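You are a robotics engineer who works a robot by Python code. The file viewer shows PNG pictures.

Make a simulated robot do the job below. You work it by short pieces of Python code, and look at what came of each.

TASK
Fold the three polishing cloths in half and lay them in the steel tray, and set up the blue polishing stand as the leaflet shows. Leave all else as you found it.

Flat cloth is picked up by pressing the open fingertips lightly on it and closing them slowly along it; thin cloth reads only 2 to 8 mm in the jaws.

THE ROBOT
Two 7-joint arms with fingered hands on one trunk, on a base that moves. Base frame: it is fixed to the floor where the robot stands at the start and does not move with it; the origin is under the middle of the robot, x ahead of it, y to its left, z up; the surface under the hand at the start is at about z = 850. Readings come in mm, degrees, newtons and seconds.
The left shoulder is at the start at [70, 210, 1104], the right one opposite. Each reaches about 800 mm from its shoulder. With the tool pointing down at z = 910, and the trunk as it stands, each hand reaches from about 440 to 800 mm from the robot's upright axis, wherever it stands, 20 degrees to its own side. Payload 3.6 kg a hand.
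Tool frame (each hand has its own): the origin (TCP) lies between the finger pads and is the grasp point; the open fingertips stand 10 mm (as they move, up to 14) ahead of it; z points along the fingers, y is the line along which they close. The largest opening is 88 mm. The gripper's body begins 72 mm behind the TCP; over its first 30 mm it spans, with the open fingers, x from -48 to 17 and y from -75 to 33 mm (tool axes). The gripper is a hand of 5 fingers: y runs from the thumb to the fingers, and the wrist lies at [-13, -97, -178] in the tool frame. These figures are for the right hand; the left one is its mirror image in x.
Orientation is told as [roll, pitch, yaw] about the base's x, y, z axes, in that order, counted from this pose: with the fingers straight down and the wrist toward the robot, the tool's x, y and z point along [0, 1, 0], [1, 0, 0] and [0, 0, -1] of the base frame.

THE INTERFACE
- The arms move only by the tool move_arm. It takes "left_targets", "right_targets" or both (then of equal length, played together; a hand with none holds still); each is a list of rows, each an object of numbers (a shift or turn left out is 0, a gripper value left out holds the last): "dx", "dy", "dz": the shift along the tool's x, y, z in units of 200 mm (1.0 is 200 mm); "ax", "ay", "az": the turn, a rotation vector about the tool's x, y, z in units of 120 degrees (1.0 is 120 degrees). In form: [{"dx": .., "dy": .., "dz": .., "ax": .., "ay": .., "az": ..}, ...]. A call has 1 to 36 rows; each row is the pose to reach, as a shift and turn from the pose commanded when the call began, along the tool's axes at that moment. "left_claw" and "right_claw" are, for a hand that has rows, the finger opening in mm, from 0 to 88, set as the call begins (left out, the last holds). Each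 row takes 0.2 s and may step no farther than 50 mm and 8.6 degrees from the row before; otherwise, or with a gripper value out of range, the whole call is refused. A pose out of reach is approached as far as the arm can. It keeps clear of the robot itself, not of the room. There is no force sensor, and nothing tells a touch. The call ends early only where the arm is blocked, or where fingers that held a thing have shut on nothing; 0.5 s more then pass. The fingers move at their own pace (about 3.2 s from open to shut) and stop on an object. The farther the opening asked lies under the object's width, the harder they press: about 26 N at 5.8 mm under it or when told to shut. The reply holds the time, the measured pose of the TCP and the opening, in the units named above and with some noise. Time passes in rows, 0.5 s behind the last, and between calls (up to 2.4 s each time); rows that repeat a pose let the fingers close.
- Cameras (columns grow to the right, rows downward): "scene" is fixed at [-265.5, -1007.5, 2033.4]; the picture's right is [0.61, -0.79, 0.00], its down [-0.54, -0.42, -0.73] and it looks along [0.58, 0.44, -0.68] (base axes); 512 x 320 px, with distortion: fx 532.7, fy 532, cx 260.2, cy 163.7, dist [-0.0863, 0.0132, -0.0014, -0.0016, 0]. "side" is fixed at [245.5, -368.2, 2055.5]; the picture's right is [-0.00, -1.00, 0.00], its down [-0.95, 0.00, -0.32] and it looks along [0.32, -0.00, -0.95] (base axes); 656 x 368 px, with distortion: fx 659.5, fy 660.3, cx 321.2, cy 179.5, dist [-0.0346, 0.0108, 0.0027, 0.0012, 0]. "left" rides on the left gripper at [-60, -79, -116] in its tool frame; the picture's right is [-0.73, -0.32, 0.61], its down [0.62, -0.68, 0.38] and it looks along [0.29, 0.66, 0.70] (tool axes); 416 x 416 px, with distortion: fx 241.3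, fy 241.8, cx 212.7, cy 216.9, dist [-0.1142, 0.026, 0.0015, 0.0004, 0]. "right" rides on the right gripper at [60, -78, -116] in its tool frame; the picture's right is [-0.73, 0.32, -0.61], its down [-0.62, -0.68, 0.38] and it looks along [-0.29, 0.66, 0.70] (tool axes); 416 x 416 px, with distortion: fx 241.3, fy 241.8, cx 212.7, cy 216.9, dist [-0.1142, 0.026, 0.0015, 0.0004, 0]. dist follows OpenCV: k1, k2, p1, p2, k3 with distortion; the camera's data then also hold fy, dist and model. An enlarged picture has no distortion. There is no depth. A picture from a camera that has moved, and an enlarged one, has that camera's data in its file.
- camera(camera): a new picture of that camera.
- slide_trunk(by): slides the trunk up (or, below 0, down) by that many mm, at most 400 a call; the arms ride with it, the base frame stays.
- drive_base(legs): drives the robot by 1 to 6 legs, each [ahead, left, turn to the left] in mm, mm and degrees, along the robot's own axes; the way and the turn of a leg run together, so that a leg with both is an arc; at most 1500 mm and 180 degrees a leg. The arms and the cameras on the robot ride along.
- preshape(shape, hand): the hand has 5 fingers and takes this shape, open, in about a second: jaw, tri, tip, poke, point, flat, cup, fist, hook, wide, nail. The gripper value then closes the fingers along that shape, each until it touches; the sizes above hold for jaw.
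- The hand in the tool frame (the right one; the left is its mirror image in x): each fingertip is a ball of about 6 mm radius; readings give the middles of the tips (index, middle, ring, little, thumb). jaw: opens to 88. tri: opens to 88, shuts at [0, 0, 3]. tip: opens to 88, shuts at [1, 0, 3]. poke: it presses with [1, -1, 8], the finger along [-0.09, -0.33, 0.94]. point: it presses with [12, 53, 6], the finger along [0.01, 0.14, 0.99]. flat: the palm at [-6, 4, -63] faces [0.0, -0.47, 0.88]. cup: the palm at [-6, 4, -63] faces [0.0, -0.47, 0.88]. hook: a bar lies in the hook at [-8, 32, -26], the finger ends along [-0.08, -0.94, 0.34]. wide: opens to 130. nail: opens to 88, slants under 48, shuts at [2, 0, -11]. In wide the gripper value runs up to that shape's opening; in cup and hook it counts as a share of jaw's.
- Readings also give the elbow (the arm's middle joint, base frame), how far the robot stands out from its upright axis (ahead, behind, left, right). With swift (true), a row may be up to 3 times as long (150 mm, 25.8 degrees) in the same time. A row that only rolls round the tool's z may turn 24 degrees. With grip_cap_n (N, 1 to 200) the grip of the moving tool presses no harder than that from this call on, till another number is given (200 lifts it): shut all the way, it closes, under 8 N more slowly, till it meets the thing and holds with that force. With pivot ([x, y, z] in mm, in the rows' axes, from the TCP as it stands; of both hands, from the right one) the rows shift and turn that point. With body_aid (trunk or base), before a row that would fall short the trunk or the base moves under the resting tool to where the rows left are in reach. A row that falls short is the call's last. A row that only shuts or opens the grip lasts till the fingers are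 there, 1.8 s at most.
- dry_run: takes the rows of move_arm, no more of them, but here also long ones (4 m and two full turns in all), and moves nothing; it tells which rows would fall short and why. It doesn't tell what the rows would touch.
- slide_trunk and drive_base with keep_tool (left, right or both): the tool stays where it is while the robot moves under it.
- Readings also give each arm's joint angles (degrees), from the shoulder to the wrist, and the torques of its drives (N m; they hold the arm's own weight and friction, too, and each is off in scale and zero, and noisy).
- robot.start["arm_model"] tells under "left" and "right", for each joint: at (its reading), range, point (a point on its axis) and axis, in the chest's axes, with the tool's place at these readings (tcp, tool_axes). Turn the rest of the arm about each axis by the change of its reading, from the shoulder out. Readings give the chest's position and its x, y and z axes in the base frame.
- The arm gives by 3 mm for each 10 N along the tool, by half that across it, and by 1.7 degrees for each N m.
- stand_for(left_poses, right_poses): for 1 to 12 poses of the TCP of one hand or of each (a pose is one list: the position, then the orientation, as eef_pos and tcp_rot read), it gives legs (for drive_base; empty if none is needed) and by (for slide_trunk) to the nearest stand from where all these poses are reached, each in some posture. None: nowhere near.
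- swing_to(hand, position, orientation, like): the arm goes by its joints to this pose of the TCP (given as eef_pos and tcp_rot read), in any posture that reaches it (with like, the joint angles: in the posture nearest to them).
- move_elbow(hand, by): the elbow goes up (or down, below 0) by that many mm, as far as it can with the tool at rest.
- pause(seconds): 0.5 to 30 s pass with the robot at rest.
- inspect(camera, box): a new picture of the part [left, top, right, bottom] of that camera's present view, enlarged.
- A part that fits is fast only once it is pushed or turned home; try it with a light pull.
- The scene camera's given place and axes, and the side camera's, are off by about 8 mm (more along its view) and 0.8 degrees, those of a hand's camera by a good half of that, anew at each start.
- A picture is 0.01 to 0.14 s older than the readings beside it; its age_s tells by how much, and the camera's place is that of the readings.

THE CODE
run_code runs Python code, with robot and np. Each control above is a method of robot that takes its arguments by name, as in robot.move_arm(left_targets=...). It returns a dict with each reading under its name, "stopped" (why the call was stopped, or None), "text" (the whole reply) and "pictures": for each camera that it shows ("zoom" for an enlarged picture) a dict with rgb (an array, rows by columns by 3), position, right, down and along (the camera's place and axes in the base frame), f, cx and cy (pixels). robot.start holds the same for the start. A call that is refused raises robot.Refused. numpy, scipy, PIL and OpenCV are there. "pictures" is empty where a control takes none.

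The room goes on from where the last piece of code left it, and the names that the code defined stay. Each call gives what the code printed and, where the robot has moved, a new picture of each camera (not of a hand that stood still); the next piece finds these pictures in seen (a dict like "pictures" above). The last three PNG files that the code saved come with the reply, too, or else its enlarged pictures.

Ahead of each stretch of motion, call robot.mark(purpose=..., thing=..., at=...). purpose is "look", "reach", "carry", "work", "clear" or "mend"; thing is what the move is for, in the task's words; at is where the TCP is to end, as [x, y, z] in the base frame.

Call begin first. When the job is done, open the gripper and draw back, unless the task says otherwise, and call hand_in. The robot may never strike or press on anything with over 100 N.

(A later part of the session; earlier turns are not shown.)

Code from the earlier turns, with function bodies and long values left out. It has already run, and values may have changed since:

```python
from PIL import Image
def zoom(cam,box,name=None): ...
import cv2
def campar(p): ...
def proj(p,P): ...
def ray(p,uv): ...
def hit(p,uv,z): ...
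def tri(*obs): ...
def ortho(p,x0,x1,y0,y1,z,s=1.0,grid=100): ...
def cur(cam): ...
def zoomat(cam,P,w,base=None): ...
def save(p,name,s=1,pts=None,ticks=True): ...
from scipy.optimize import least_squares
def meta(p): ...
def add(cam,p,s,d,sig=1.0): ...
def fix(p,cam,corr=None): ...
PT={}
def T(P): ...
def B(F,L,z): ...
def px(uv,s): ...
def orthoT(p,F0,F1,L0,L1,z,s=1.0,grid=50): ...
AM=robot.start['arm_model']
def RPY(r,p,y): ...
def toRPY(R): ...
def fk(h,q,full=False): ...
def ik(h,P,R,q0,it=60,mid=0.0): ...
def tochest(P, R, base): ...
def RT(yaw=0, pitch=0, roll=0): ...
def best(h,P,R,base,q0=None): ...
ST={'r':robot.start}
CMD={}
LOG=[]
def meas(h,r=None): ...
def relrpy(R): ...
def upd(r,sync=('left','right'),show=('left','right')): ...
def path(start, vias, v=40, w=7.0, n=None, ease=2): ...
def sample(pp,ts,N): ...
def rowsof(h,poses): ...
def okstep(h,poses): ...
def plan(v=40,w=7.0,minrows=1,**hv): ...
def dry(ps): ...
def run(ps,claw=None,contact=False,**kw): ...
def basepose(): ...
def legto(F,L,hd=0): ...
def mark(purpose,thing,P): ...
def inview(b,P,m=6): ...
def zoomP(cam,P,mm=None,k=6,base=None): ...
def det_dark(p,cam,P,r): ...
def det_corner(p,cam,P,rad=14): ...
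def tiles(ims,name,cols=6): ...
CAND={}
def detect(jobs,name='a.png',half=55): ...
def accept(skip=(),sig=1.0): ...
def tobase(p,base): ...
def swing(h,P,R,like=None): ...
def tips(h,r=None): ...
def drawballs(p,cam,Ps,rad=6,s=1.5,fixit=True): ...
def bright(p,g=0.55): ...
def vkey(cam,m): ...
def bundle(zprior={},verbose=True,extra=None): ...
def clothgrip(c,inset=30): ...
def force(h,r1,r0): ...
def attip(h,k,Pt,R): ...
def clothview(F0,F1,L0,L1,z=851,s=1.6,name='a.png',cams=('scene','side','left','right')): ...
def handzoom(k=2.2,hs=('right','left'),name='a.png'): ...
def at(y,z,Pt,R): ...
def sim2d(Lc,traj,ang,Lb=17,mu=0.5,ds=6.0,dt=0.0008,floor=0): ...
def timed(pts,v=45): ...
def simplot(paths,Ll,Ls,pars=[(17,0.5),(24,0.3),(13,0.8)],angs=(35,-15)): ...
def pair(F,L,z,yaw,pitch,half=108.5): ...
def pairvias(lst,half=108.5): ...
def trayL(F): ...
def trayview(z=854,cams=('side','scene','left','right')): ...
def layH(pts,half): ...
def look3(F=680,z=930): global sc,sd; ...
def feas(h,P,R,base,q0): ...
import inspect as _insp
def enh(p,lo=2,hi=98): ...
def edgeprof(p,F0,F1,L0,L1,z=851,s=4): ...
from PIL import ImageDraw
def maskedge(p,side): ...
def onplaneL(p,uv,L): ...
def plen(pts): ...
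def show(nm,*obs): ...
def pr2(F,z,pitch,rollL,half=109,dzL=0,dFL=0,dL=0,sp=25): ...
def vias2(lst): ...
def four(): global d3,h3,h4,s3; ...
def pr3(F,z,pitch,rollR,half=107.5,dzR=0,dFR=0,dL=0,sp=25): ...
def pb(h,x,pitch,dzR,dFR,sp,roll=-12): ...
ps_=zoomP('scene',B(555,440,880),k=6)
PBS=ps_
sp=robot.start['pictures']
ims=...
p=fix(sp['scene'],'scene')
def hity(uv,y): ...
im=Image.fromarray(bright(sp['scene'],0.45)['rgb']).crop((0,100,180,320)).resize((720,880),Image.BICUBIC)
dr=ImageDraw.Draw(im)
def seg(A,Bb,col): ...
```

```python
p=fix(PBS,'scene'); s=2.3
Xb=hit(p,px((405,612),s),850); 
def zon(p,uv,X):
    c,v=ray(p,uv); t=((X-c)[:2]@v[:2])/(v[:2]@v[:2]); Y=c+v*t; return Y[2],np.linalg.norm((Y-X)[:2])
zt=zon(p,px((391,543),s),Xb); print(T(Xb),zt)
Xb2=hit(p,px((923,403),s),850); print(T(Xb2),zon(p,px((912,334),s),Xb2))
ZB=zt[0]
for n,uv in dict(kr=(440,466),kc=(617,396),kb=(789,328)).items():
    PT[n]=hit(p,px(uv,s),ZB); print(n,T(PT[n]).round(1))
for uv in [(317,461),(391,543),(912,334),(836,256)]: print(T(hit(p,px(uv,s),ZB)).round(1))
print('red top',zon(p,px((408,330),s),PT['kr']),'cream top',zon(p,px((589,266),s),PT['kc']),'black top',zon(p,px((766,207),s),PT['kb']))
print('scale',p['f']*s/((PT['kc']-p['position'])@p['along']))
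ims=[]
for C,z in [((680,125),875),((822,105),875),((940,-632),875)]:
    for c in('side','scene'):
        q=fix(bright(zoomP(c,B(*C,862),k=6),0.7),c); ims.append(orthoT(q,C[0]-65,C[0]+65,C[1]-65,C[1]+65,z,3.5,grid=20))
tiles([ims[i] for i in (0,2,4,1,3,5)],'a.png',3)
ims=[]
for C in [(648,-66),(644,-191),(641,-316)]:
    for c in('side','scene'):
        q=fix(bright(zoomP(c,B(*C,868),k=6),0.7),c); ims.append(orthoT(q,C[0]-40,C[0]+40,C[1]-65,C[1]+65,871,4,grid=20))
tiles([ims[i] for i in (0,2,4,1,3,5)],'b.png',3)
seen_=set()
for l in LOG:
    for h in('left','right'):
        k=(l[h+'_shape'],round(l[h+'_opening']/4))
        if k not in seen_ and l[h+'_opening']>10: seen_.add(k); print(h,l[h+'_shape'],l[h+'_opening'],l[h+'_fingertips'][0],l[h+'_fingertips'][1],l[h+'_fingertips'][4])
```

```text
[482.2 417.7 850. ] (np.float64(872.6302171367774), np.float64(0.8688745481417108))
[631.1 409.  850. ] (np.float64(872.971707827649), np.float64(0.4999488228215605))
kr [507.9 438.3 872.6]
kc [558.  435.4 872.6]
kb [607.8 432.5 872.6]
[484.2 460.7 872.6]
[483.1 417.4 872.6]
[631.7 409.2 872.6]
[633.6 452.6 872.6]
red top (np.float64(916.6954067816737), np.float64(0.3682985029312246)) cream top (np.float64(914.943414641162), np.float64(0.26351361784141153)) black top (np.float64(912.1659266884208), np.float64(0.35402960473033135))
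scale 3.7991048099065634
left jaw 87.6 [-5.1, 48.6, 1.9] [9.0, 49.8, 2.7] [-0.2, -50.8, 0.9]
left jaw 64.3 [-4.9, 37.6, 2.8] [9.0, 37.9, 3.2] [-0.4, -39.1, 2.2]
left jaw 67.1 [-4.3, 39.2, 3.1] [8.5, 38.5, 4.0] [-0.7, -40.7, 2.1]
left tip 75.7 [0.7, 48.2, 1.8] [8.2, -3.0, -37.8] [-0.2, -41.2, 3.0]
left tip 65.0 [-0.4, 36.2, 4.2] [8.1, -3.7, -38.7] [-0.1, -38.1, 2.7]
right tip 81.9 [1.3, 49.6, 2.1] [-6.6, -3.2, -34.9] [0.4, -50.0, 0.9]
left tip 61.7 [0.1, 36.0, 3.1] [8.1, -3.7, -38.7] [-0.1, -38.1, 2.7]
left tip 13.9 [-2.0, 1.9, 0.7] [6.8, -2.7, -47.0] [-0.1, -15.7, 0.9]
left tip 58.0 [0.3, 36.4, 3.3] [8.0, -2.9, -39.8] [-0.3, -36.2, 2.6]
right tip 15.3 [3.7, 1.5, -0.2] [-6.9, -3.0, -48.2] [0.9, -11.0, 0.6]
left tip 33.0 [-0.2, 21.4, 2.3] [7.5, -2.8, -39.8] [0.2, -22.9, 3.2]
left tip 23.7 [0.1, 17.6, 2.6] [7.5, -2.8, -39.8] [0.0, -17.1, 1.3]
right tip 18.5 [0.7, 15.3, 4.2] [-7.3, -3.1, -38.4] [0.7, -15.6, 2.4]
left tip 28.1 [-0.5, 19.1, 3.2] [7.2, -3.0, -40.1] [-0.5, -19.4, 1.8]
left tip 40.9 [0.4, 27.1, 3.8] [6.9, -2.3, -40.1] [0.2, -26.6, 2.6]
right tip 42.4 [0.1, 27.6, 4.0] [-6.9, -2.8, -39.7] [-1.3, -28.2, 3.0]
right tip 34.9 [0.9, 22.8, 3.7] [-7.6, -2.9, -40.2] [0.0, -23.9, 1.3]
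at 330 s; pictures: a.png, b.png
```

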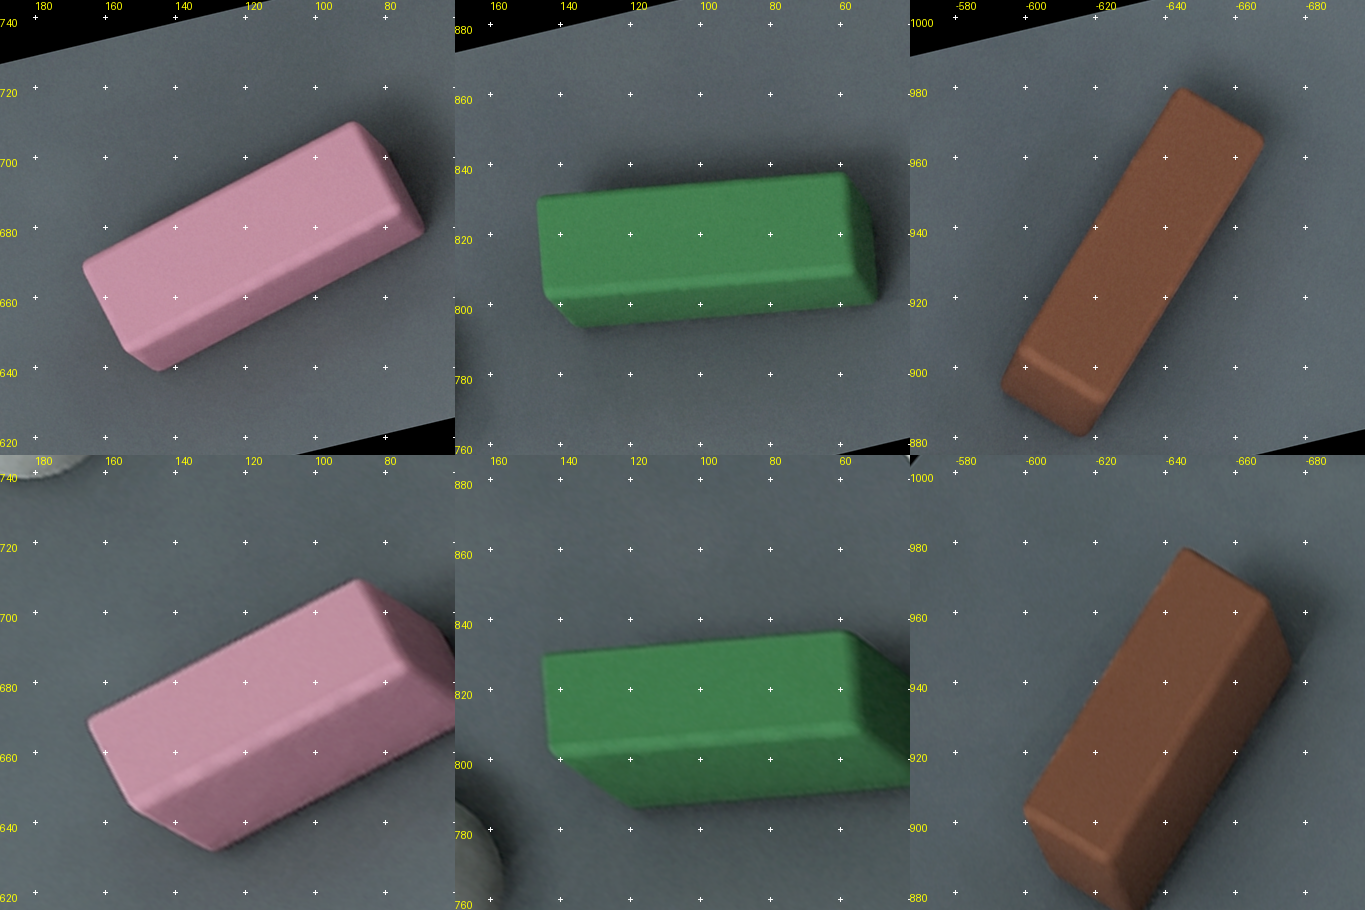

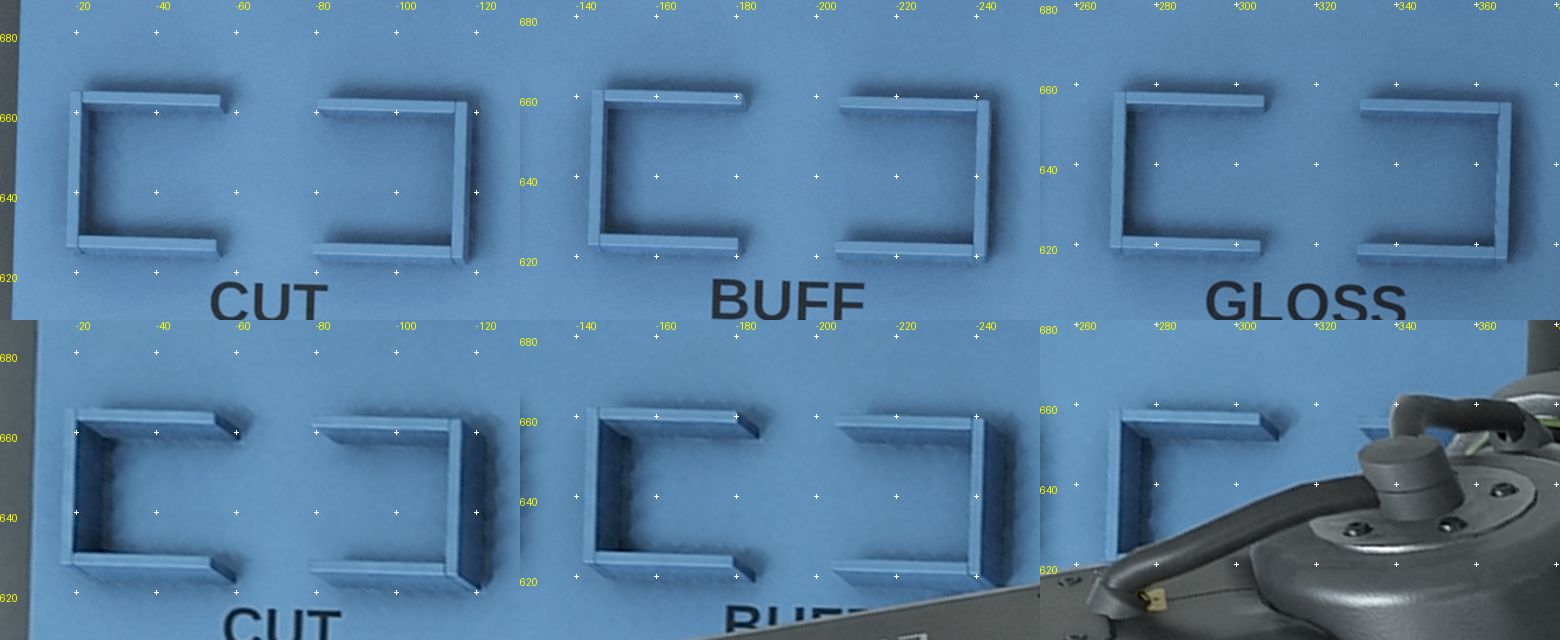

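```python
PT['c1']=B(644.1,-68.4,873);PT['c2']=B(640.6,-193.5,873);PT['c3']=B(636.9,-318.6,873)
PT['pink']=B(677.4,121,874);PT['green']=B(820,101.3,874);PT['brown']=B(935.3,-633.3,874)
print(AM['left']['point'],AM['left']['axis'],AM['left']['range'],AM['right']['range'])
def evalpose(h,P,R,base,q0):
    p,r=tochest(P,R,base); q,e=ik(h,p,r,q0,it=50,mid=8)
    lo,hi=np.array(AM[h]['range']).T
    pts=fk(h,q,True)[2]
    return q,e,np.minimum(q-lo,hi-q).min(),pts[3]
def natyaw(h,P,base,off=20):
    F,L,hd,z=base; a=np.radians(hd); s=1 if h=='left' else -1
    sh=np.array([F+70*np.cos(a)-s*210*np.sin(a),L+70*np.sin(a)+s*210*np.cos(a)])
    d=T(P)[:2]-sh; return np.degrees(np.arctan2(d[1],d[0])),np.linalg.norm(d)
TG={'t1':861,'w1':861,'w2':861,'y1':861,'y2':861,'kr':900,'kb':900,'p1':935,'p2':935,'p3':935,'h2':950,'h3':950}
def survey(base,h='left',tg=TG,q0=(92,31,-107,102,36,-66,91)):
    print(base)
    for n,z in tg.items():
        P=PT[n].copy();P[2]=z; b,d=natyaw(h,P,base); out=[]
        for off in (0,-20,-40,-60):
            q,e,m,el=evalpose(h,P,RT(b+off*(1 if h=='left' else -1)),base,q0)
            out.append(f"{off}:{'ok' if e<1 else int(e)} m{int(m)} ez{int(el[2])}")
            if off==-20: qq=q
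        print(' ',n,int(b),int(d),out,qq.round().astype(int).tolist())
survey((200,40,-20,1170)); survey((230,0,-15,1170))
```

```text
[[68.0, 144.6, 0.0], [68.0, 212.6, -0.2], [127.1, 200.9, 69.4], [274.6, 149.3, 219.5], [342.0, 82.7, 242.9], [459.8, -76.5, 239.1], [493.1, -76.6, 195.3]] [[0.0, -1.0, 0.0021], [-0.7621, 0.0013, 0.6474], [-0.6421, 0.1261, -0.7562], [0.6907, 0.5231, -0.4993], [-0.5948, 0.8037, 0.0192], [0.6907, 0.4987, 0.5237], [-0.6058, 0.0034, 0.7956]] [[-66.0, 170.0], [-23.0, 147.0], [-147.0, 147.0], [2.0, 144.0], [-164.0, 164.0], [-81.0, 81.0], [-172.0, 172.0]] [[-66.0, 170.0], [-23.0, 147.0], [-147.0, 147.0], [2.0, 144.0], [-164.0, 164.0], [-81.0, 81.0], [-172.0, 172.0]]
(200, 40, -20, 1170)
  t1 73 251 ['0:36 m0 ez128', '-20:23 m0 ez112', '-40:4 m0 ez134', '-60:ok m0 ez144'] [57, 146, -134, 144, -12, -42, 131]
  w1 0 444 ['0:ok m19 ez-54', '-20:ok m32 ez-46', '-40:ok m38 ez-42', '-60:ok m40 ez-46'] [55, 78, -76, 112, 48, -46, 49]
  w2 29 410 ['0:ok m21 ez39', '-20:ok m24 ez48', '-40:ok m29 ez58', '-60:ok m37 ez32'] [48, 109, -86, 120, 34, -34, 80]
  y1 28 519 ['0:ok m34 ez0', '-20:ok m50 ez7', '-40:ok m50 ez5', '-60:ok m33 ez-5'] [48, 96, -77, 93, 62, -31, 48]
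  y2 26 616 ['0:ok m36 ez-47', '-20:ok m44 ez-47', '-40:ok m37 ez-62', '-60:ok m16 ez-74'] [53, 78, -69, 60, 83, -37, 12]
  kr 52 282 ['0:29 m0 ez171', '-20:17 m0 ez49', '-40:ok m0 ez118', '-60:ok m2 ez130'] [75, 147, -113, 144, 33, -44, 75]
  kb 39 347 ['0:ok m5 ez78', '-20:ok m8 ez89', '-40:ok m13 ez98', '-60:ok m18 ez79'] [55, 126, -94, 136, 31, -38, 87]
  p1 -34 463 ['0:ok m13 ez-28', '-20:ok m23 ez-44', '-40:ok m28 ez-50', '-60:ok m23 ez-57'] [79, 46, -87, 111, 59, -57, 38]
  p2 -45 541 ['0:ok m18 ez-33', '-20:ok m25 ez-49', '-40:ok m26 ez-59', '-60:ok m18 ez-64'] [80, 24, -87, 90, 66, -55, 26]
  p3 -53 634 ['0:ok m20 ez-50', '-20:ok m20 ez-58', '-40:ok m16 ez-59', '-60:18 m9 ez-61'] [78, -2, -80, 56, 72, -55, 4]
  h2 -49 585 ['0:ok m20 ez-29', '-20:ok m25 ez-44', '-40:ok m23 ez-54', '-60:ok m13 ez-54'] [81, 12, -85, 76, 71, -56, 17]
  h3 -56 684 ['0:ok m1 ez-38', '-20:3 m0 ez-23', '-40:19 m0 ez-23', '-60:406 m0 ez91'] [85, -23, -90, 20, 97, -50, -18]
(230, 0, -15, 1170)
  t1 78 275 ['0:19 m0 ez133', '-20:7 m0 ez120', '-40:ok m0 ez133', '-60:ok m0 ez140'] [55, 144, -130, 144, -8, -44, 131]
  w1 3 431 ['0:ok m18 ez-54', '-20:ok m29 ez-45', '-40:ok m35 ez-41', '-60:ok m41 ez-44'] [55, 79, -76, 115, 46, -47, 50]
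  w2 34 413 ['0:ok m22 ez37', '-20:ok m25 ez46', '-40:ok m30 ez56', '-60:ok m38 ez30'] [48, 108, -85, 119, 35, -34, 79]
  y1 32 521 ['0:ok m34 ez-5', '-20:ok m49 ez2', '-40:ok m52 ez0', '-60:ok m35 ez-9'] [49, 95, -77, 93, 63, -32, 46]
  y2 29 616 ['0:ok m35 ez-51', '-20:ok m43 ez-51', '-40:ok m36 ez-67', '-60:ok m15 ez-73'] [54, 75, -69, 60, 82, -38, 12]
  kr 58 297 ['0:17 m0 ez150', '-20:6 m0 ez42', '-40:ok m2 ez113', '-60:ok m4 ez135'] [77, 147, -113, 144, 32, -47, 75]
  kb 44 356 ['0:ok m7 ez79', '-20:ok m9 ez87', '-40:ok m15 ez98', '-60:ok m19 ez73'] [55, 126, -94, 134, 32, -38, 86]
  p1 -32 435 ['0:ok m12 ez-25', '-20:ok m22 ez-42', '-40:ok m28 ez-48', '-60:ok m25 ez-53'] [79, 47, -88, 118, 57, -58, 41]
  p2 -44 510 ['0:ok m17 ez-26', '-20:ok m25 ez-45', '-40:ok m27 ez-55', '-60:ok m20 ez-63'] [81, 25, -89, 99, 64, -55, 31]
  p3 -53 603 ['0:ok m21 ez-43', '-20:ok m23 ez-56', '-40:ok m20 ez-63', '-60:ok m12 ez-59'] [79, 1, -85, 70, 70, -55, 12]
  h2 -49 554 ['0:ok m19 ez-20', '-20:ok m25 ez-39', '-40:ok m24 ez-51', '-60:ok m16 ez-56'] [82, 13, -88, 87, 69, -55, 23]
  h3 -56 652 ['0:ok m8 ez-41', '-20:ok m8 ez-47', '-40:ok m0 ez-39', '-60:24 m0 ez-18'] [79, -15, -79, 46, 74, -56, -2]
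at 330 s; pictures: none, as the robot has not moved
```

```python
survey((200,0,-10,1185))
Pt=PT['t2'].copy(); Pt[2]=905
lv=[(B(425,-295,1000),RT(-20,0,0))]
rv=[(B(470,-733,945),RT(12,3,0)),(Pt,RT(18,0,0),25)]
ps=plan(left=lv,right=rv,v=36,w=6)
d=dry(ps)
Pg=Pt.copy();Pg[2]=861
d2=dry({'right':ps['right']+[(Pg,RT(18,0,0))]})
```

```text
(200, 0, -10, 1185)
  t1 68 279 ['0:7 m0 ez88', '-20:ok m0 ez88', '-40:ok m5 ez82', '-60:ok m3 ez81'] [58, 134, -124, 143, -4, -48, 120]
  w1 1 477 ['0:ok m21 ez-79', '-20:ok m34 ez-73', '-40:ok m41 ez-71', '-60:ok m34 ez-82'] [58, 66, -77, 102, 50, -46, 40]
  w2 29 447 ['0:ok m28 ez-7', '-20:ok m34 ez4', '-40:ok m40 ez7', '-60:ok m48 ez0'] [46, 96, -77, 110, 43, -35, 64]
  y1 28 556 ['0:ok m32 ez-46', '-20:ok m45 ez-41', '-40:ok m47 ez-47', '-60:ok m33 ez-67'] [53, 80, -73, 81, 68, -35, 31]
  y2 26 653 ['0:ok m36 ez-79', '-20:ok m34 ez-85', '-40:110 m0 ez-38', '-60:458 m10 ez-77'] [60, 55, -61, 36, 82, -42, -8]
  kr 50 316 ['0:ok m0 ez85', '-20:ok m3 ez89', '-40:ok m8 ez91', '-60:ok m15 ez123'] [54, 127, -100, 141, 19, -41, 97]
  kb 38 384 ['0:ok m14 ez50', '-20:ok m16 ez59', '-40:ok m22 ez68', '-60:ok m29 ez46'] [51, 113, -85, 127, 36, -37, 78]
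  p1 -30 480 ['0:ok m15 ez-40', '-20:ok m25 ez-54', '-40:ok m28 ez-61', '-60:ok m23 ez-67'] [78, 38, -88, 106, 59, -56, 35]
  p2 -41 551 ['0:ok m19 ez-46', '-20:ok m26 ez-60', '-40:ok m26 ez-70', '-60:ok m17 ez-74'] [78, 16, -87, 87, 65, -54, 23]
  p3 -50 639 ['0:ok m12 ez-61', '-20:ok m12 ez-67', '-40:ok m7 ez-64', '-60:11 m0 ez-38'] [76, -10, -81, 52, 71, -54, 1]
  h2 -46 593 ['0:ok m21 ez-41', '-20:ok m26 ez-55', '-40:ok m23 ez-63', '-60:ok m13 ez-61'] [79, 4, -85, 73, 70, -55, 15]
  h3 -53 687 ['0:57 m0 ez-60', '-20:119 m0 ez-6', '-40:27 m0 ez-37', '-60:662 m0 ez133'] [91, -23, -117, 22, 119, -40, -8]
rows 9 ['every row is in reach']
rows 10 ['every row is in reach']
at 330 s; pictures: scene, side
```

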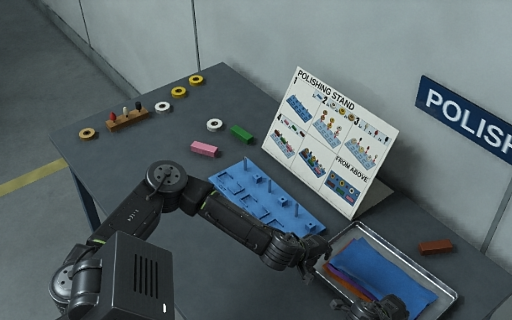

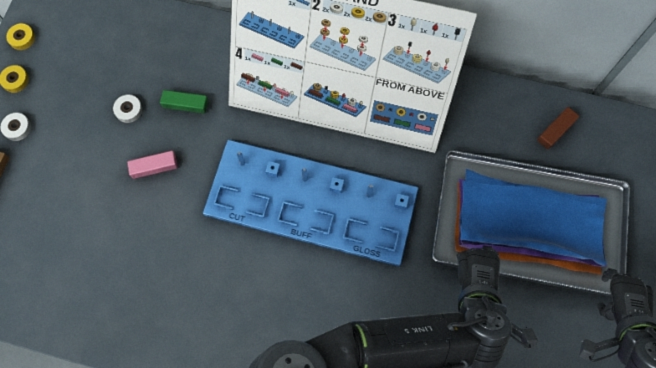

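```python
mark('reach','tan polishing wheel',Pt)
try:
    upd(robot.preshape(shape='tri',hand='both'))
except robot.Refused as e:
    print('refused',e)
    upd(robot.preshape(shape='tri',hand='right')); upd(robot.preshape(shape='tri',hand='left'))
ps=plan(left=lv,right=rv,v=36,w=6)
run(ps,claw=74)
print(ST['r']['right_fingertips'],ST['r']['left_fingertips'])
detect({'right':['t2']})
p=zoomP('right',PT['t2'],k=2); save(bright(p,0.7),'b.png',2)
```

```text
refused no such shape or hand
t 330.8 stopped None base [  -0.9 -600.8] 1.5 chest 1186.9
  left [ 599.8 -505.6  947.5] ypr [ 2.5 12.1  0.3] open 36.0 q [92.0, 31.0, -107.0, 102.0, 36.0, -66.0, 91.0] elb [ 339. -248. 1186.] tq [10.1, -1.54, 8.42, 0.09, -0.7, 0.14, 0.06]
  right [ 608.9 -719.9  947.9] ypr [ 2.8 12.3  0.3] open 82.7 q [101.0, 37.0, -120.0, 104.0, 36.0, -54.0, 93.0] elb [ 337. -969. 1222.] tq [13.77, -0.47, 5.87, -0.31, -0.5, 0.01, 0.04]
t 331.7 stopped None base [  -0.9 -600.8] 1.5 chest 1186.9
  left [ 599.8 -505.5  947.5] ypr [ 2.5 12.1  0.3] open 81.1 q [92.0, 31.0, -107.0, 102.0, 36.0, -66.0, 91.0] elb [ 339. -248. 1186.] tq [10.17, -1.18, 8.41, -0.09, -0.74, 0.18, 0.1]
  right [ 608.9 -719.9  947.9] ypr [ 2.8 12.3  0.3] open 83.2 q [101.0, 37.0, -120.0, 104.0, 36.0, -54.0, 93.0] elb [ 337. -969. 1222.] tq [13.94, -0.04, 5.9, -0.25, -0.49, 0.02, 0.03]
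  err left [-0.   1.1  0.1]
  err right [ 0.8 -0.6  0.9]
t 335.0 stopped None base [  -0.9 -600.8] 1.5 chest 1186.6
  left [ 425.  -293.9 1000.1] ypr [-20.2   0.1  -0.1] open 73.4 q [109.0, 88.0, -111.0, 130.0, 74.0, -54.0, 25.0] elb [  95.  -83. 1188.] tq [4.89, -4.26, 7.69, -0.04, -0.15, 0.76, 0.05]
  right [ 434.  -735.3  905.9] ypr [17.7 -0.2  0. ] open 76.6 q [101.0, 53.0, -125.0, 134.0, 35.0, -57.0, 85.0] elb [  284. -1035.  1208.] tq [10.61, -0.17, 4.99, 0.97, -0.36, 0.15, 0.02]
  >> ["left joints allow a turn about the tool's z of: [110.0, -70.0]", "right joints allow a turn about the tool's z of: [110.0, -40.0]"]
[[6.9, 41.8, 5.0], [-7.4, 42.5, 3.0], [-21.3, -5.7, -46.1], [-31.0, -5.5, -52.6], [-0.2, -43.6, 2.7]] [[-7.1, 43.1, 4.0], [7.3, 42.5, 3.4], [20.8, -6.9, -47.2], [29.8, -7.3, -52.4], [-0.2, -44.3, 2.3]]
at 335 s; pictures: scene, right, left, side, a.png, b.png
```

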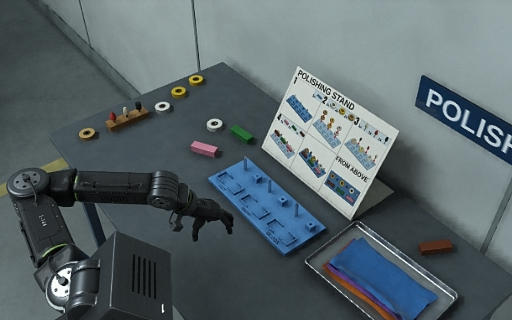

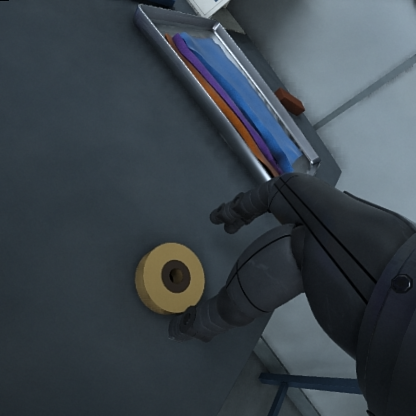

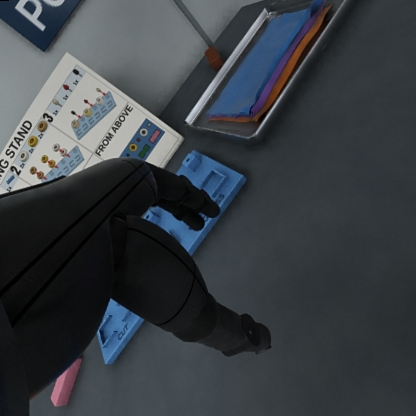

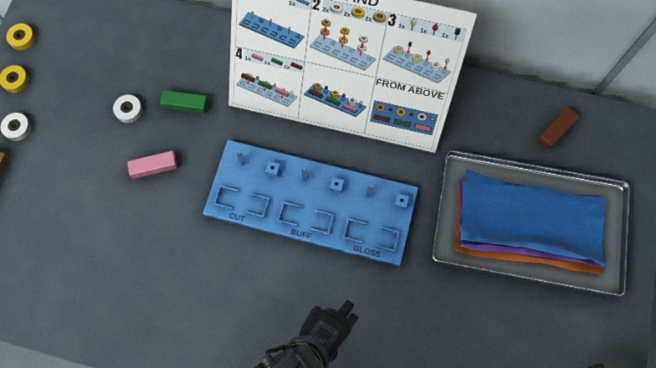

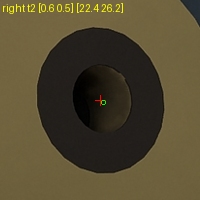

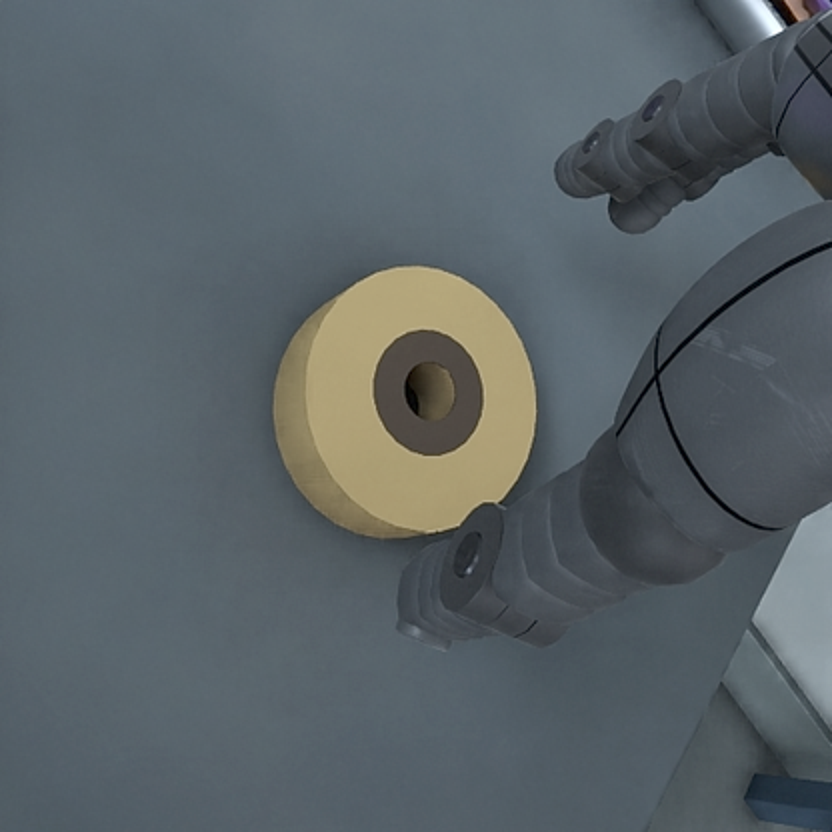

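```python
def circ(dr,p,C,r,s,col=(255,0,0),ax=None,n=72):
    ax=np.array([0,0,1.]) if ax is None else np.array(ax)/np.linalg.norm(ax)
    e1=np.cross(ax,[1,0.1,0]);e1/=np.linalg.norm(e1);e2=np.cross(ax,e1)
    a=np.linspace(0,2*np.pi,n,endpoint=False); uv=(proj(p,C+r*(np.outer(np.cos(a),e1)+np.outer(np.sin(a),e2)))+0.5)*s-0.5
    for u,v in uv: dr.ellipse([u-0.8,v-0.8,u+0.8,v+0.8],fill=col)
m,uv=CAND[('right','t2')]; X=hit(fix(m,'right'),uv,865.1); print(T(X))
p=fix(zoomP('right',X,mm=75),'right'); im=save(bright(p,0.7),None,2); dr=ImageDraw.Draw(im)
circ(dr,p,X,27.5,2);circ(dr,p,X,6,2);circ(dr,p,X-[0,0,15.1],27.5,2,(0,255,0)); im.save('a.png')
```

```text
[ 433.1 -733.9  865.1]
at 335 s; pictures: a.png
```

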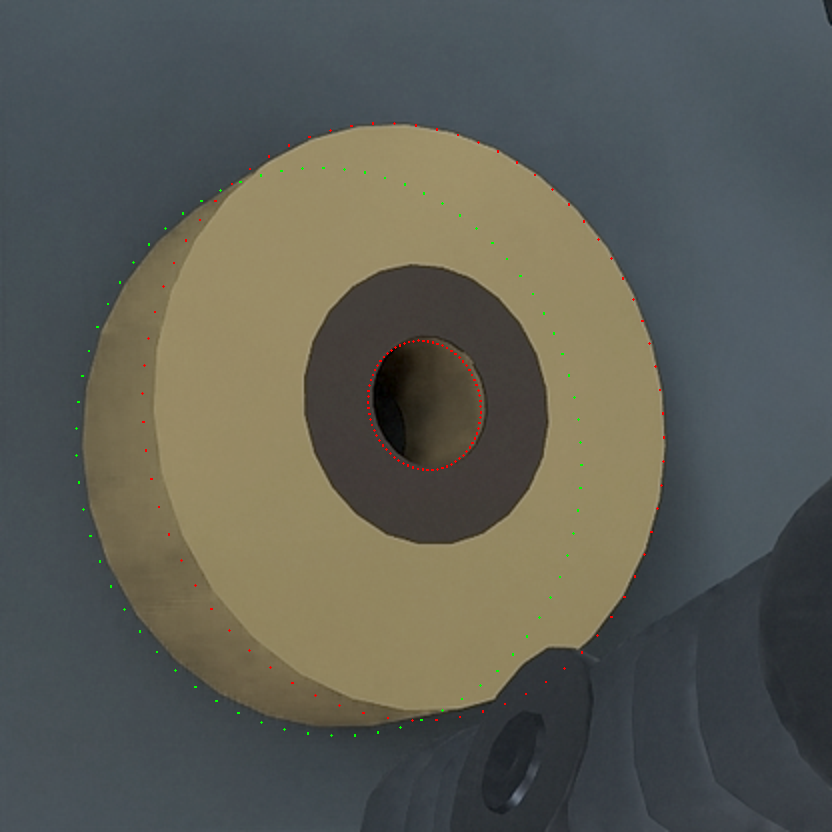

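```python
PT['t2']=B(433.5,-734.1,865.4)
def at(n,z,d=(0,0)):
    P=(PT[n] if isinstance(n,str) else n).copy()+B(d[0],d[1],0); P[2]=z; return P
def shut(h,claw=20,cap=12,n=2):
    return run({h:[CMD[h]]*n},claw=claw,grip_cap_n=cap,contact=True)
Pg=at('t2',862.4); Rg=RT(18,0,0)
mark('reach','tan polishing wheel',Pg)
run(plan(right=[(Pg,Rg,16)]),claw=68,contact=True)
r=shut('right',30,12)
print(r['right_fingertips'])
p=zoomP('right',PT['t2'],k=2); save(bright(p,0.7),'b.png',2)
```

```text
err right [-0.   0.2 -0.1]
t 336.1 stopped None base [  -0.9 -600.8] 1.5 chest 1186.6
  right [ 433.5 -733.9  862.3] ypr [18.2 -0.3  0. ] open 68.7 q [93.0, 51.0, -125.0, 130.0, 27.0, -55.0, 88.0] elb [  292. -1029.  1180.] tq [10.01, 0.03, 4.96, 1.69, -0.46, 0.05, 0.03]
  >> ["right joints allow a turn about the tool's z of: [90.0, -40.0]"]
  err right [-0.   0.2 -0.1]
t 337.8 stopped None base [  -0.9 -600.8] 1.5 chest 1186.6
  right [ 433.5 -733.9  862.3] ypr [18.2 -0.3  0. ] open 42.8 q [93.0, 51.0, -125.0, 130.0, 27.0, -55.0, 88.0] elb [  292. -1029.  1180.] tq [10.49, -0.1, 5.0, 1.65, -0.4, 0.12, 0.03]
  >> ["right joints allow a turn about the tool's z of: [90.0, -40.0]"]
[[6.4, 27.1, 3.1], [-6.9, 26.7, 3.0], [-20.9, -6.0, -52.5], [-30.3, -7.3, -57.0], [0.3, -29.8, 2.1]]
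at 338 s; pictures: scene, right, side, b.png
```

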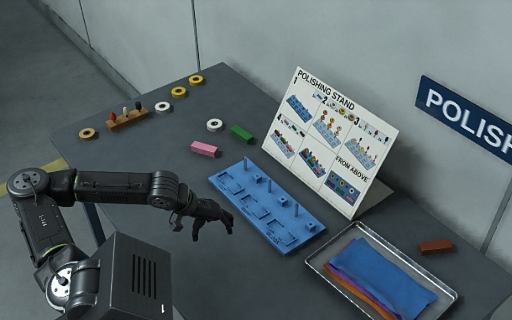

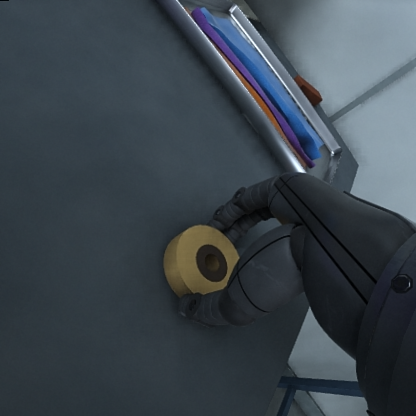

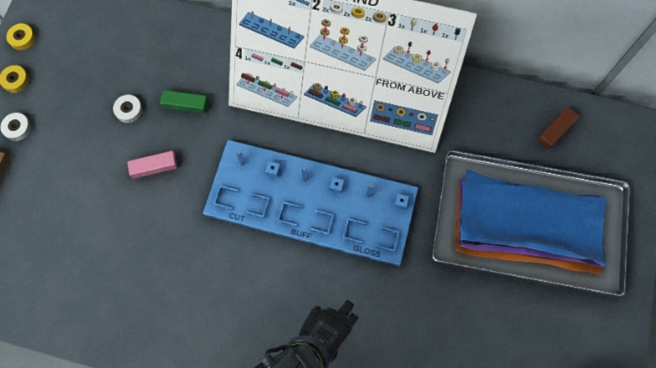

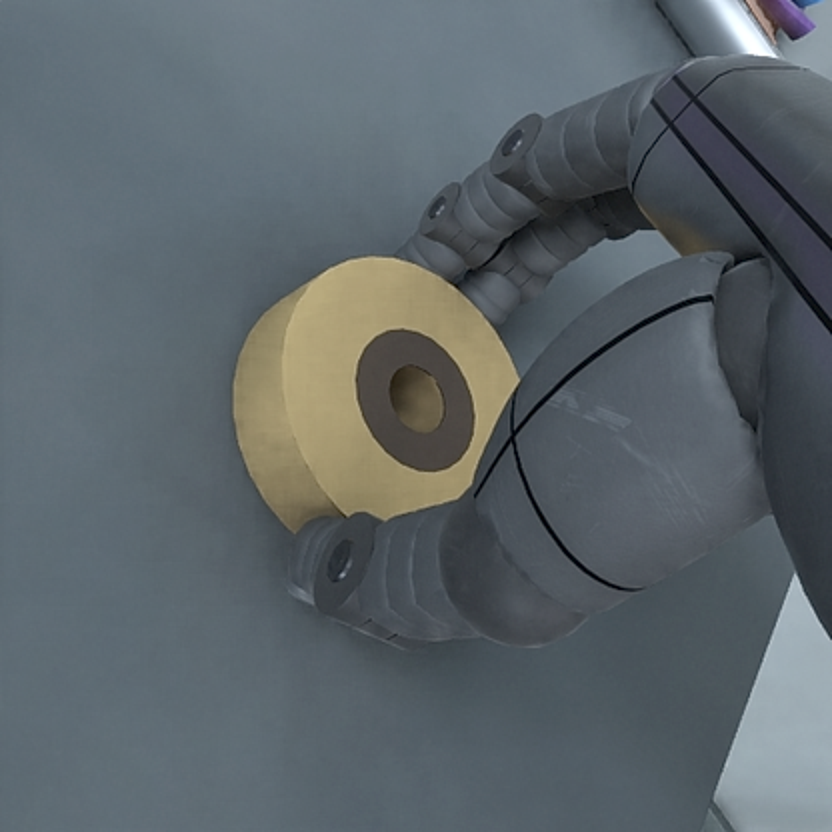

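```python
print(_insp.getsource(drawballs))
def fitwheel(cam,X0,R=27.0,name='a.png',tilt=True):
    # fits the hub (r 13) and hole ellipse contours -> centre, normal
    p0=zoomP(cam,X0,mm=75); p=fix(p0,cam)
    g=cv2.GaussianBlur(p['rgb'].astype(np.float32),(0,0),1.0).max(2)
    sc=p['f']/((X0-p['position'])@p['along'])
    X=X0.copy(); n=np.array([0,0,1.])
    a=np.linspace(0,2*np.pi,120,endpoint=False)
    from scipy.ndimage import map_coordinates as mc
    def ring(X,n,r):
        e1=np.cross(n,[1,0.1,0]);e1/=np.linalg.norm(e1);e2=np.cross(n,e1)
        return X+r*(np.outer(np.cos(a),e1)+np.outer(np.sin(a),e2))
    d=det_dark(p0,cam,X0,11)
    X=hit(p,d[0],X0[2])
    return p,X
p,X=fitwheel('right',PT['t2']); print(T(X))
im=save(bright(p,0.7),None,2); dr=ImageDraw.Draw(im)
circ(dr,p,X,27,2);circ(dr,p,X,6.1,2);circ(dr,p,X,12.9,2);circ(dr,p,X-[0,0,15.6],27,2,(0,255,0))
for t in tips('right')[[0,1,4]]: circ(dr,p,t,6,2,(0,255,255),ax=t-p['position'],n=30)
im.save('a.png')
r=robot.camera(camera='right'); print(r['right_opening'],r['right_fingertips'])
```

```text
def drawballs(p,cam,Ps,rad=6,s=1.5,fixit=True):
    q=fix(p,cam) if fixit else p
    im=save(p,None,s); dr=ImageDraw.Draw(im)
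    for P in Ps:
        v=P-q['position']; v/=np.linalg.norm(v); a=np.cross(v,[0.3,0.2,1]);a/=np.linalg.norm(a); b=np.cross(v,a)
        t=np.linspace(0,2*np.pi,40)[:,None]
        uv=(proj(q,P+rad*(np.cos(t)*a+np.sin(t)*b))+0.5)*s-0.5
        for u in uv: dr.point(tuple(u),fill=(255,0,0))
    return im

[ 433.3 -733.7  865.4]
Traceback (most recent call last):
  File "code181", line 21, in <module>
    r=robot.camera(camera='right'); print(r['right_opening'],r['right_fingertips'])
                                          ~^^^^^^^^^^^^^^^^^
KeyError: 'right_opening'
at 338 s; pictures: a.png
```

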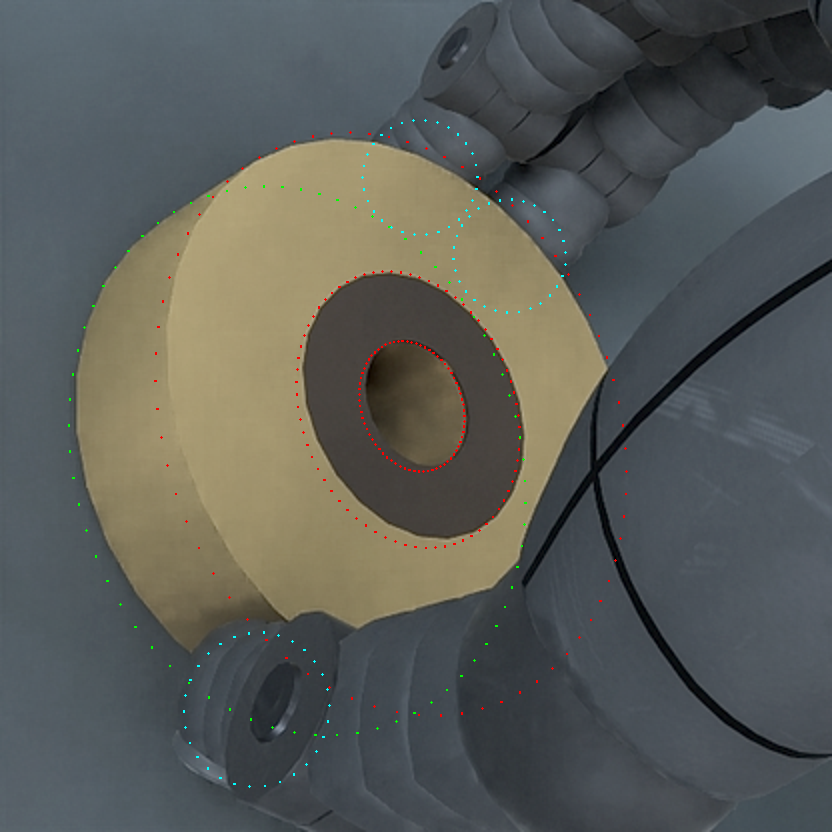

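```python
from scipy.ndimage import map_coordinates as mc
def ringp(X,n,r,N=120):
    a=np.linspace(0,2*np.pi,N,endpoint=False); n=n/np.linalg.norm(n)
    e1=np.cross(n,[1,0.1,0]);e1/=np.linalg.norm(e1);e2=np.cross(n,e1)
    return X+r*(np.outer(np.cos(a),e1)+np.outer(np.sin(a),e2))
WR=[6.05,12.8,26.8]
def fitwheel(cam,X0,n0=(0,0,1.),name='a.png',fitr=False,rings=(0,1,2),draw=True):
    p0=zoomP(cam,X0,mm=75); p=fix(p0,cam)
    g=cv2.GaussianBlur(p['rgb'].astype(np.float32),(0,0),0.8).sum(2)
    sc=p['f']/((X0-p['position'])@p['along'])
    d=det_dark(p0,cam,X0,11)
    X=hit(p,d[0],X0[2]); x=np.r_[X,n0[0],n0[1],WR]
    for it,w in enumerate((2.0,1.2,0.7,0.5)):
        E=[]
        for k in rings:
            U=proj(p,ringp(x[:3],np.r_[x[3:5],1],x[5+k])); tg=np.roll(U,-1,0)-np.roll(U,1,0); nn=np.c_[tg[:,1],-tg[:,0]]; nn/=np.linalg.norm(nn,axis=1)[:,None]
            nn*=np.sign(((U-U.mean(0))*nn).sum(1))[:,None]
            t=np.arange(-w*sc,w*sc,0.25); S=U[:,None]+t[None,:,None]*nn[:,None]
            I=mc(g,[S[...,1],S[...,0]],order=1,mode='nearest'); G=np.gradient(I,axis=1)*4
            G=G if k==1 else (-G if k==2 else np.abs(G))
            j=G.argmax(1); ok=(G.max(1)>(6 if k else 5))&(j>0)&(j<len(t)-1)
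            E.append((k,S[np.arange(len(U)),j],nn,ok))
        def res(y):
            r=[]
            for k,e,nn,ok in E:
                U=proj(p,ringp(y[:3],np.r_[y[3:5],1],y[5+k])); r.append((((U-e)*nn).sum(1))[ok]*(0.5 if k==0 else 1))
            r.append((y[5:]-WR)*(0.01 if fitr else 300)); r.append([(y[2]-X0[2])*(30 if fitr else 0.3)])
            return np.concatenate(r)
        s=least_squares(res,x,loss='cauchy',f_scale=0.8 if it>1 else 3); x=s.x
    n=np.r_[x[3:5],1]; n/=np.linalg.norm(n)
    if draw:
        im=save(bright(p,0.7),None,1.5); dr=ImageDraw.Draw(im)
        for k in range(3): circ(dr,p,x[:3],x[5+k],1.5,ax=n,n=48)
        circ(dr,p,x[:3]-15.6*n,x[7],1.5,(0,255,0),ax=n,n=48); im.save(name)
    print('wheel',T(x[:3]).round(1),'tilt(F,L) deg',np.degrees(T(n)[:2]).round(1),'r',x[5:].round(2),'n',[int(e[3].sum()) for e in E],'med res',np.median(np.abs(s.fun)).round(2))
    return x[:3],n
X,n=fitwheel('right',PT['t2'],fitr=True,name='a.png')
Pl=at('t2',962,(5,10))
mark('carry','tan polishing wheel',at('p1',876))
run(plan(right=[(at('t2',885),Rg,14),(Pl,Rg,30)]))
print(ST['r']['right_fingertips'])
P,R=meas('right'); X,n=fitwheel('right',P+[0,0,3],name='b.png'); print('in hand',(R.T@(X-P)).round(1),(R.T@n).round(3))
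```

```text
wheel [ 434.1 -733.7  865.4] tilt(F,L) deg [3.9 2.9] r [ 6.  12.8 26.8] n [114, 120, 77] med res 0.26
  err right [-0.9  0.6 -0.4]
t 339.5 stopped None base [  -0.9 -600.8] 1.5 chest 1187.3
  right [ 437.6 -723.5  961.6] ypr [18.2 -0.3  0. ] open 42.7 q [109.0, 52.0, -122.0, 136.0, 48.0, -59.0, 81.0] elb [  281. -1033.  1241.] tq [10.64, -1.64, 5.42, 0.13, -0.37, 0.12, 0.01]
  >> ["right joints allow a turn about the tool's z of: [120.0, -40.0]"]
[[6.4, 27.1, 3.1], [-6.9, 26.7, 3.0], [-21.7, -4.3, -54.7], [-31.2, -3.7, -59.5], [0.3, -29.8, 2.1]]
wheel [ 438.7 -723.7  964.5] tilt(F,L) deg [4.  2.6] r [ 6.  12.8 26.8] n [118, 120, 47] med res 0.22
in hand [-0.5  1.  -2.9] [ 0.   0.1 -1. ]
at 340 s; pictures: scene, right, side, a.png, b.png
```

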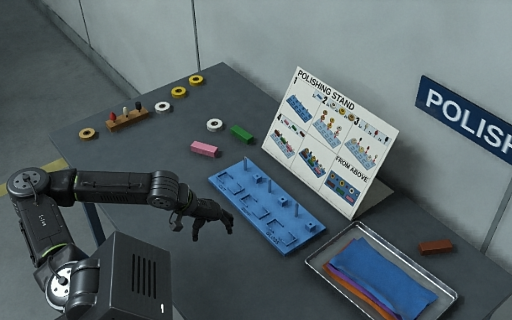

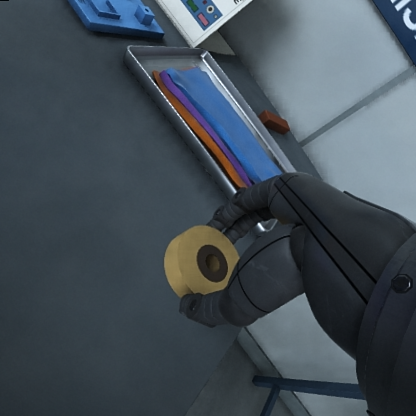

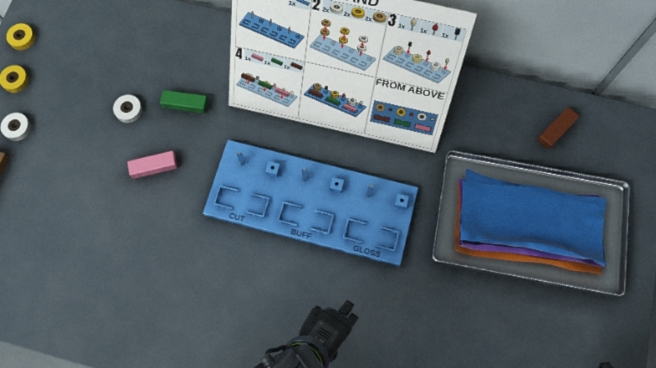

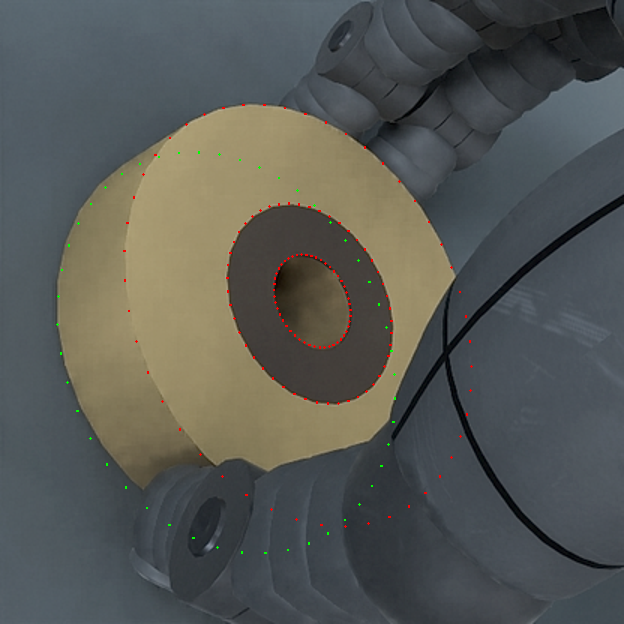

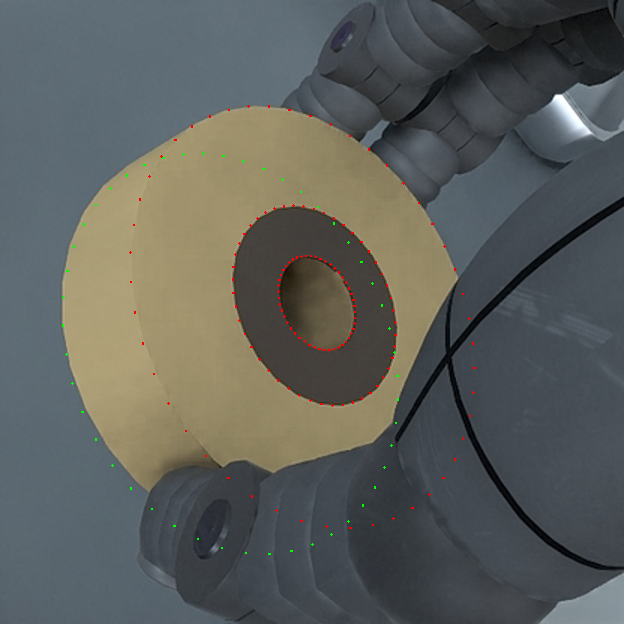

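```python
for n_ in ('w1','y1'):
    for c in ('side','scene'):
        fitwheel(c,PT[n_],fitr=True,name='a.png' if c=='side' else 'c.png')
print(legto(200,0,-10))
print(robot.stand_for(left_poses=[list(map(float,np.r_[at('t1',862),toRPY(RT(25))])),list(map(float,np.r_[at('y2',862),toRPY(RT(10))])),list(map(float,np.r_[at('p3',940),toRPY(RT(-60))]))],right_poses=[list(map(float,np.r_[at('p1',940),toRPY(RT(25))]))])['text'])
```

```text
wheel [782.4 210.2 865.1] tilt(F,L) deg [0.  0.1] r [ 6.  12.9 27.1] n [112, 120, 118] med res 0.16
wheel [782.5 210.5 865.1] tilt(F,L) deg [0.1 0. ] r [ 5.8 13.  27.1] n [89, 118, 113] med res 0.12
wheel [793.2 462.3 865.1] tilt(F,L) deg [-0.1  0.1] r [ 6.1 12.9 27.1] n [111, 120, 107] med res 0.09
wheel [793.5 462.5 865.1] tilt(F,L) deg [-0.1 -0. ] r [ 6.  12.9 27. ] n [91, 118, 115] med res 0.09
[156.05414948280384, 615.0691137337637, -11.5]
legs: [[300.0, 525.0, 0.0], [0.0, 0.0, -15.0]]
by: -100.0
at 340 s; pictures: scene, side, a.png, c.png
```

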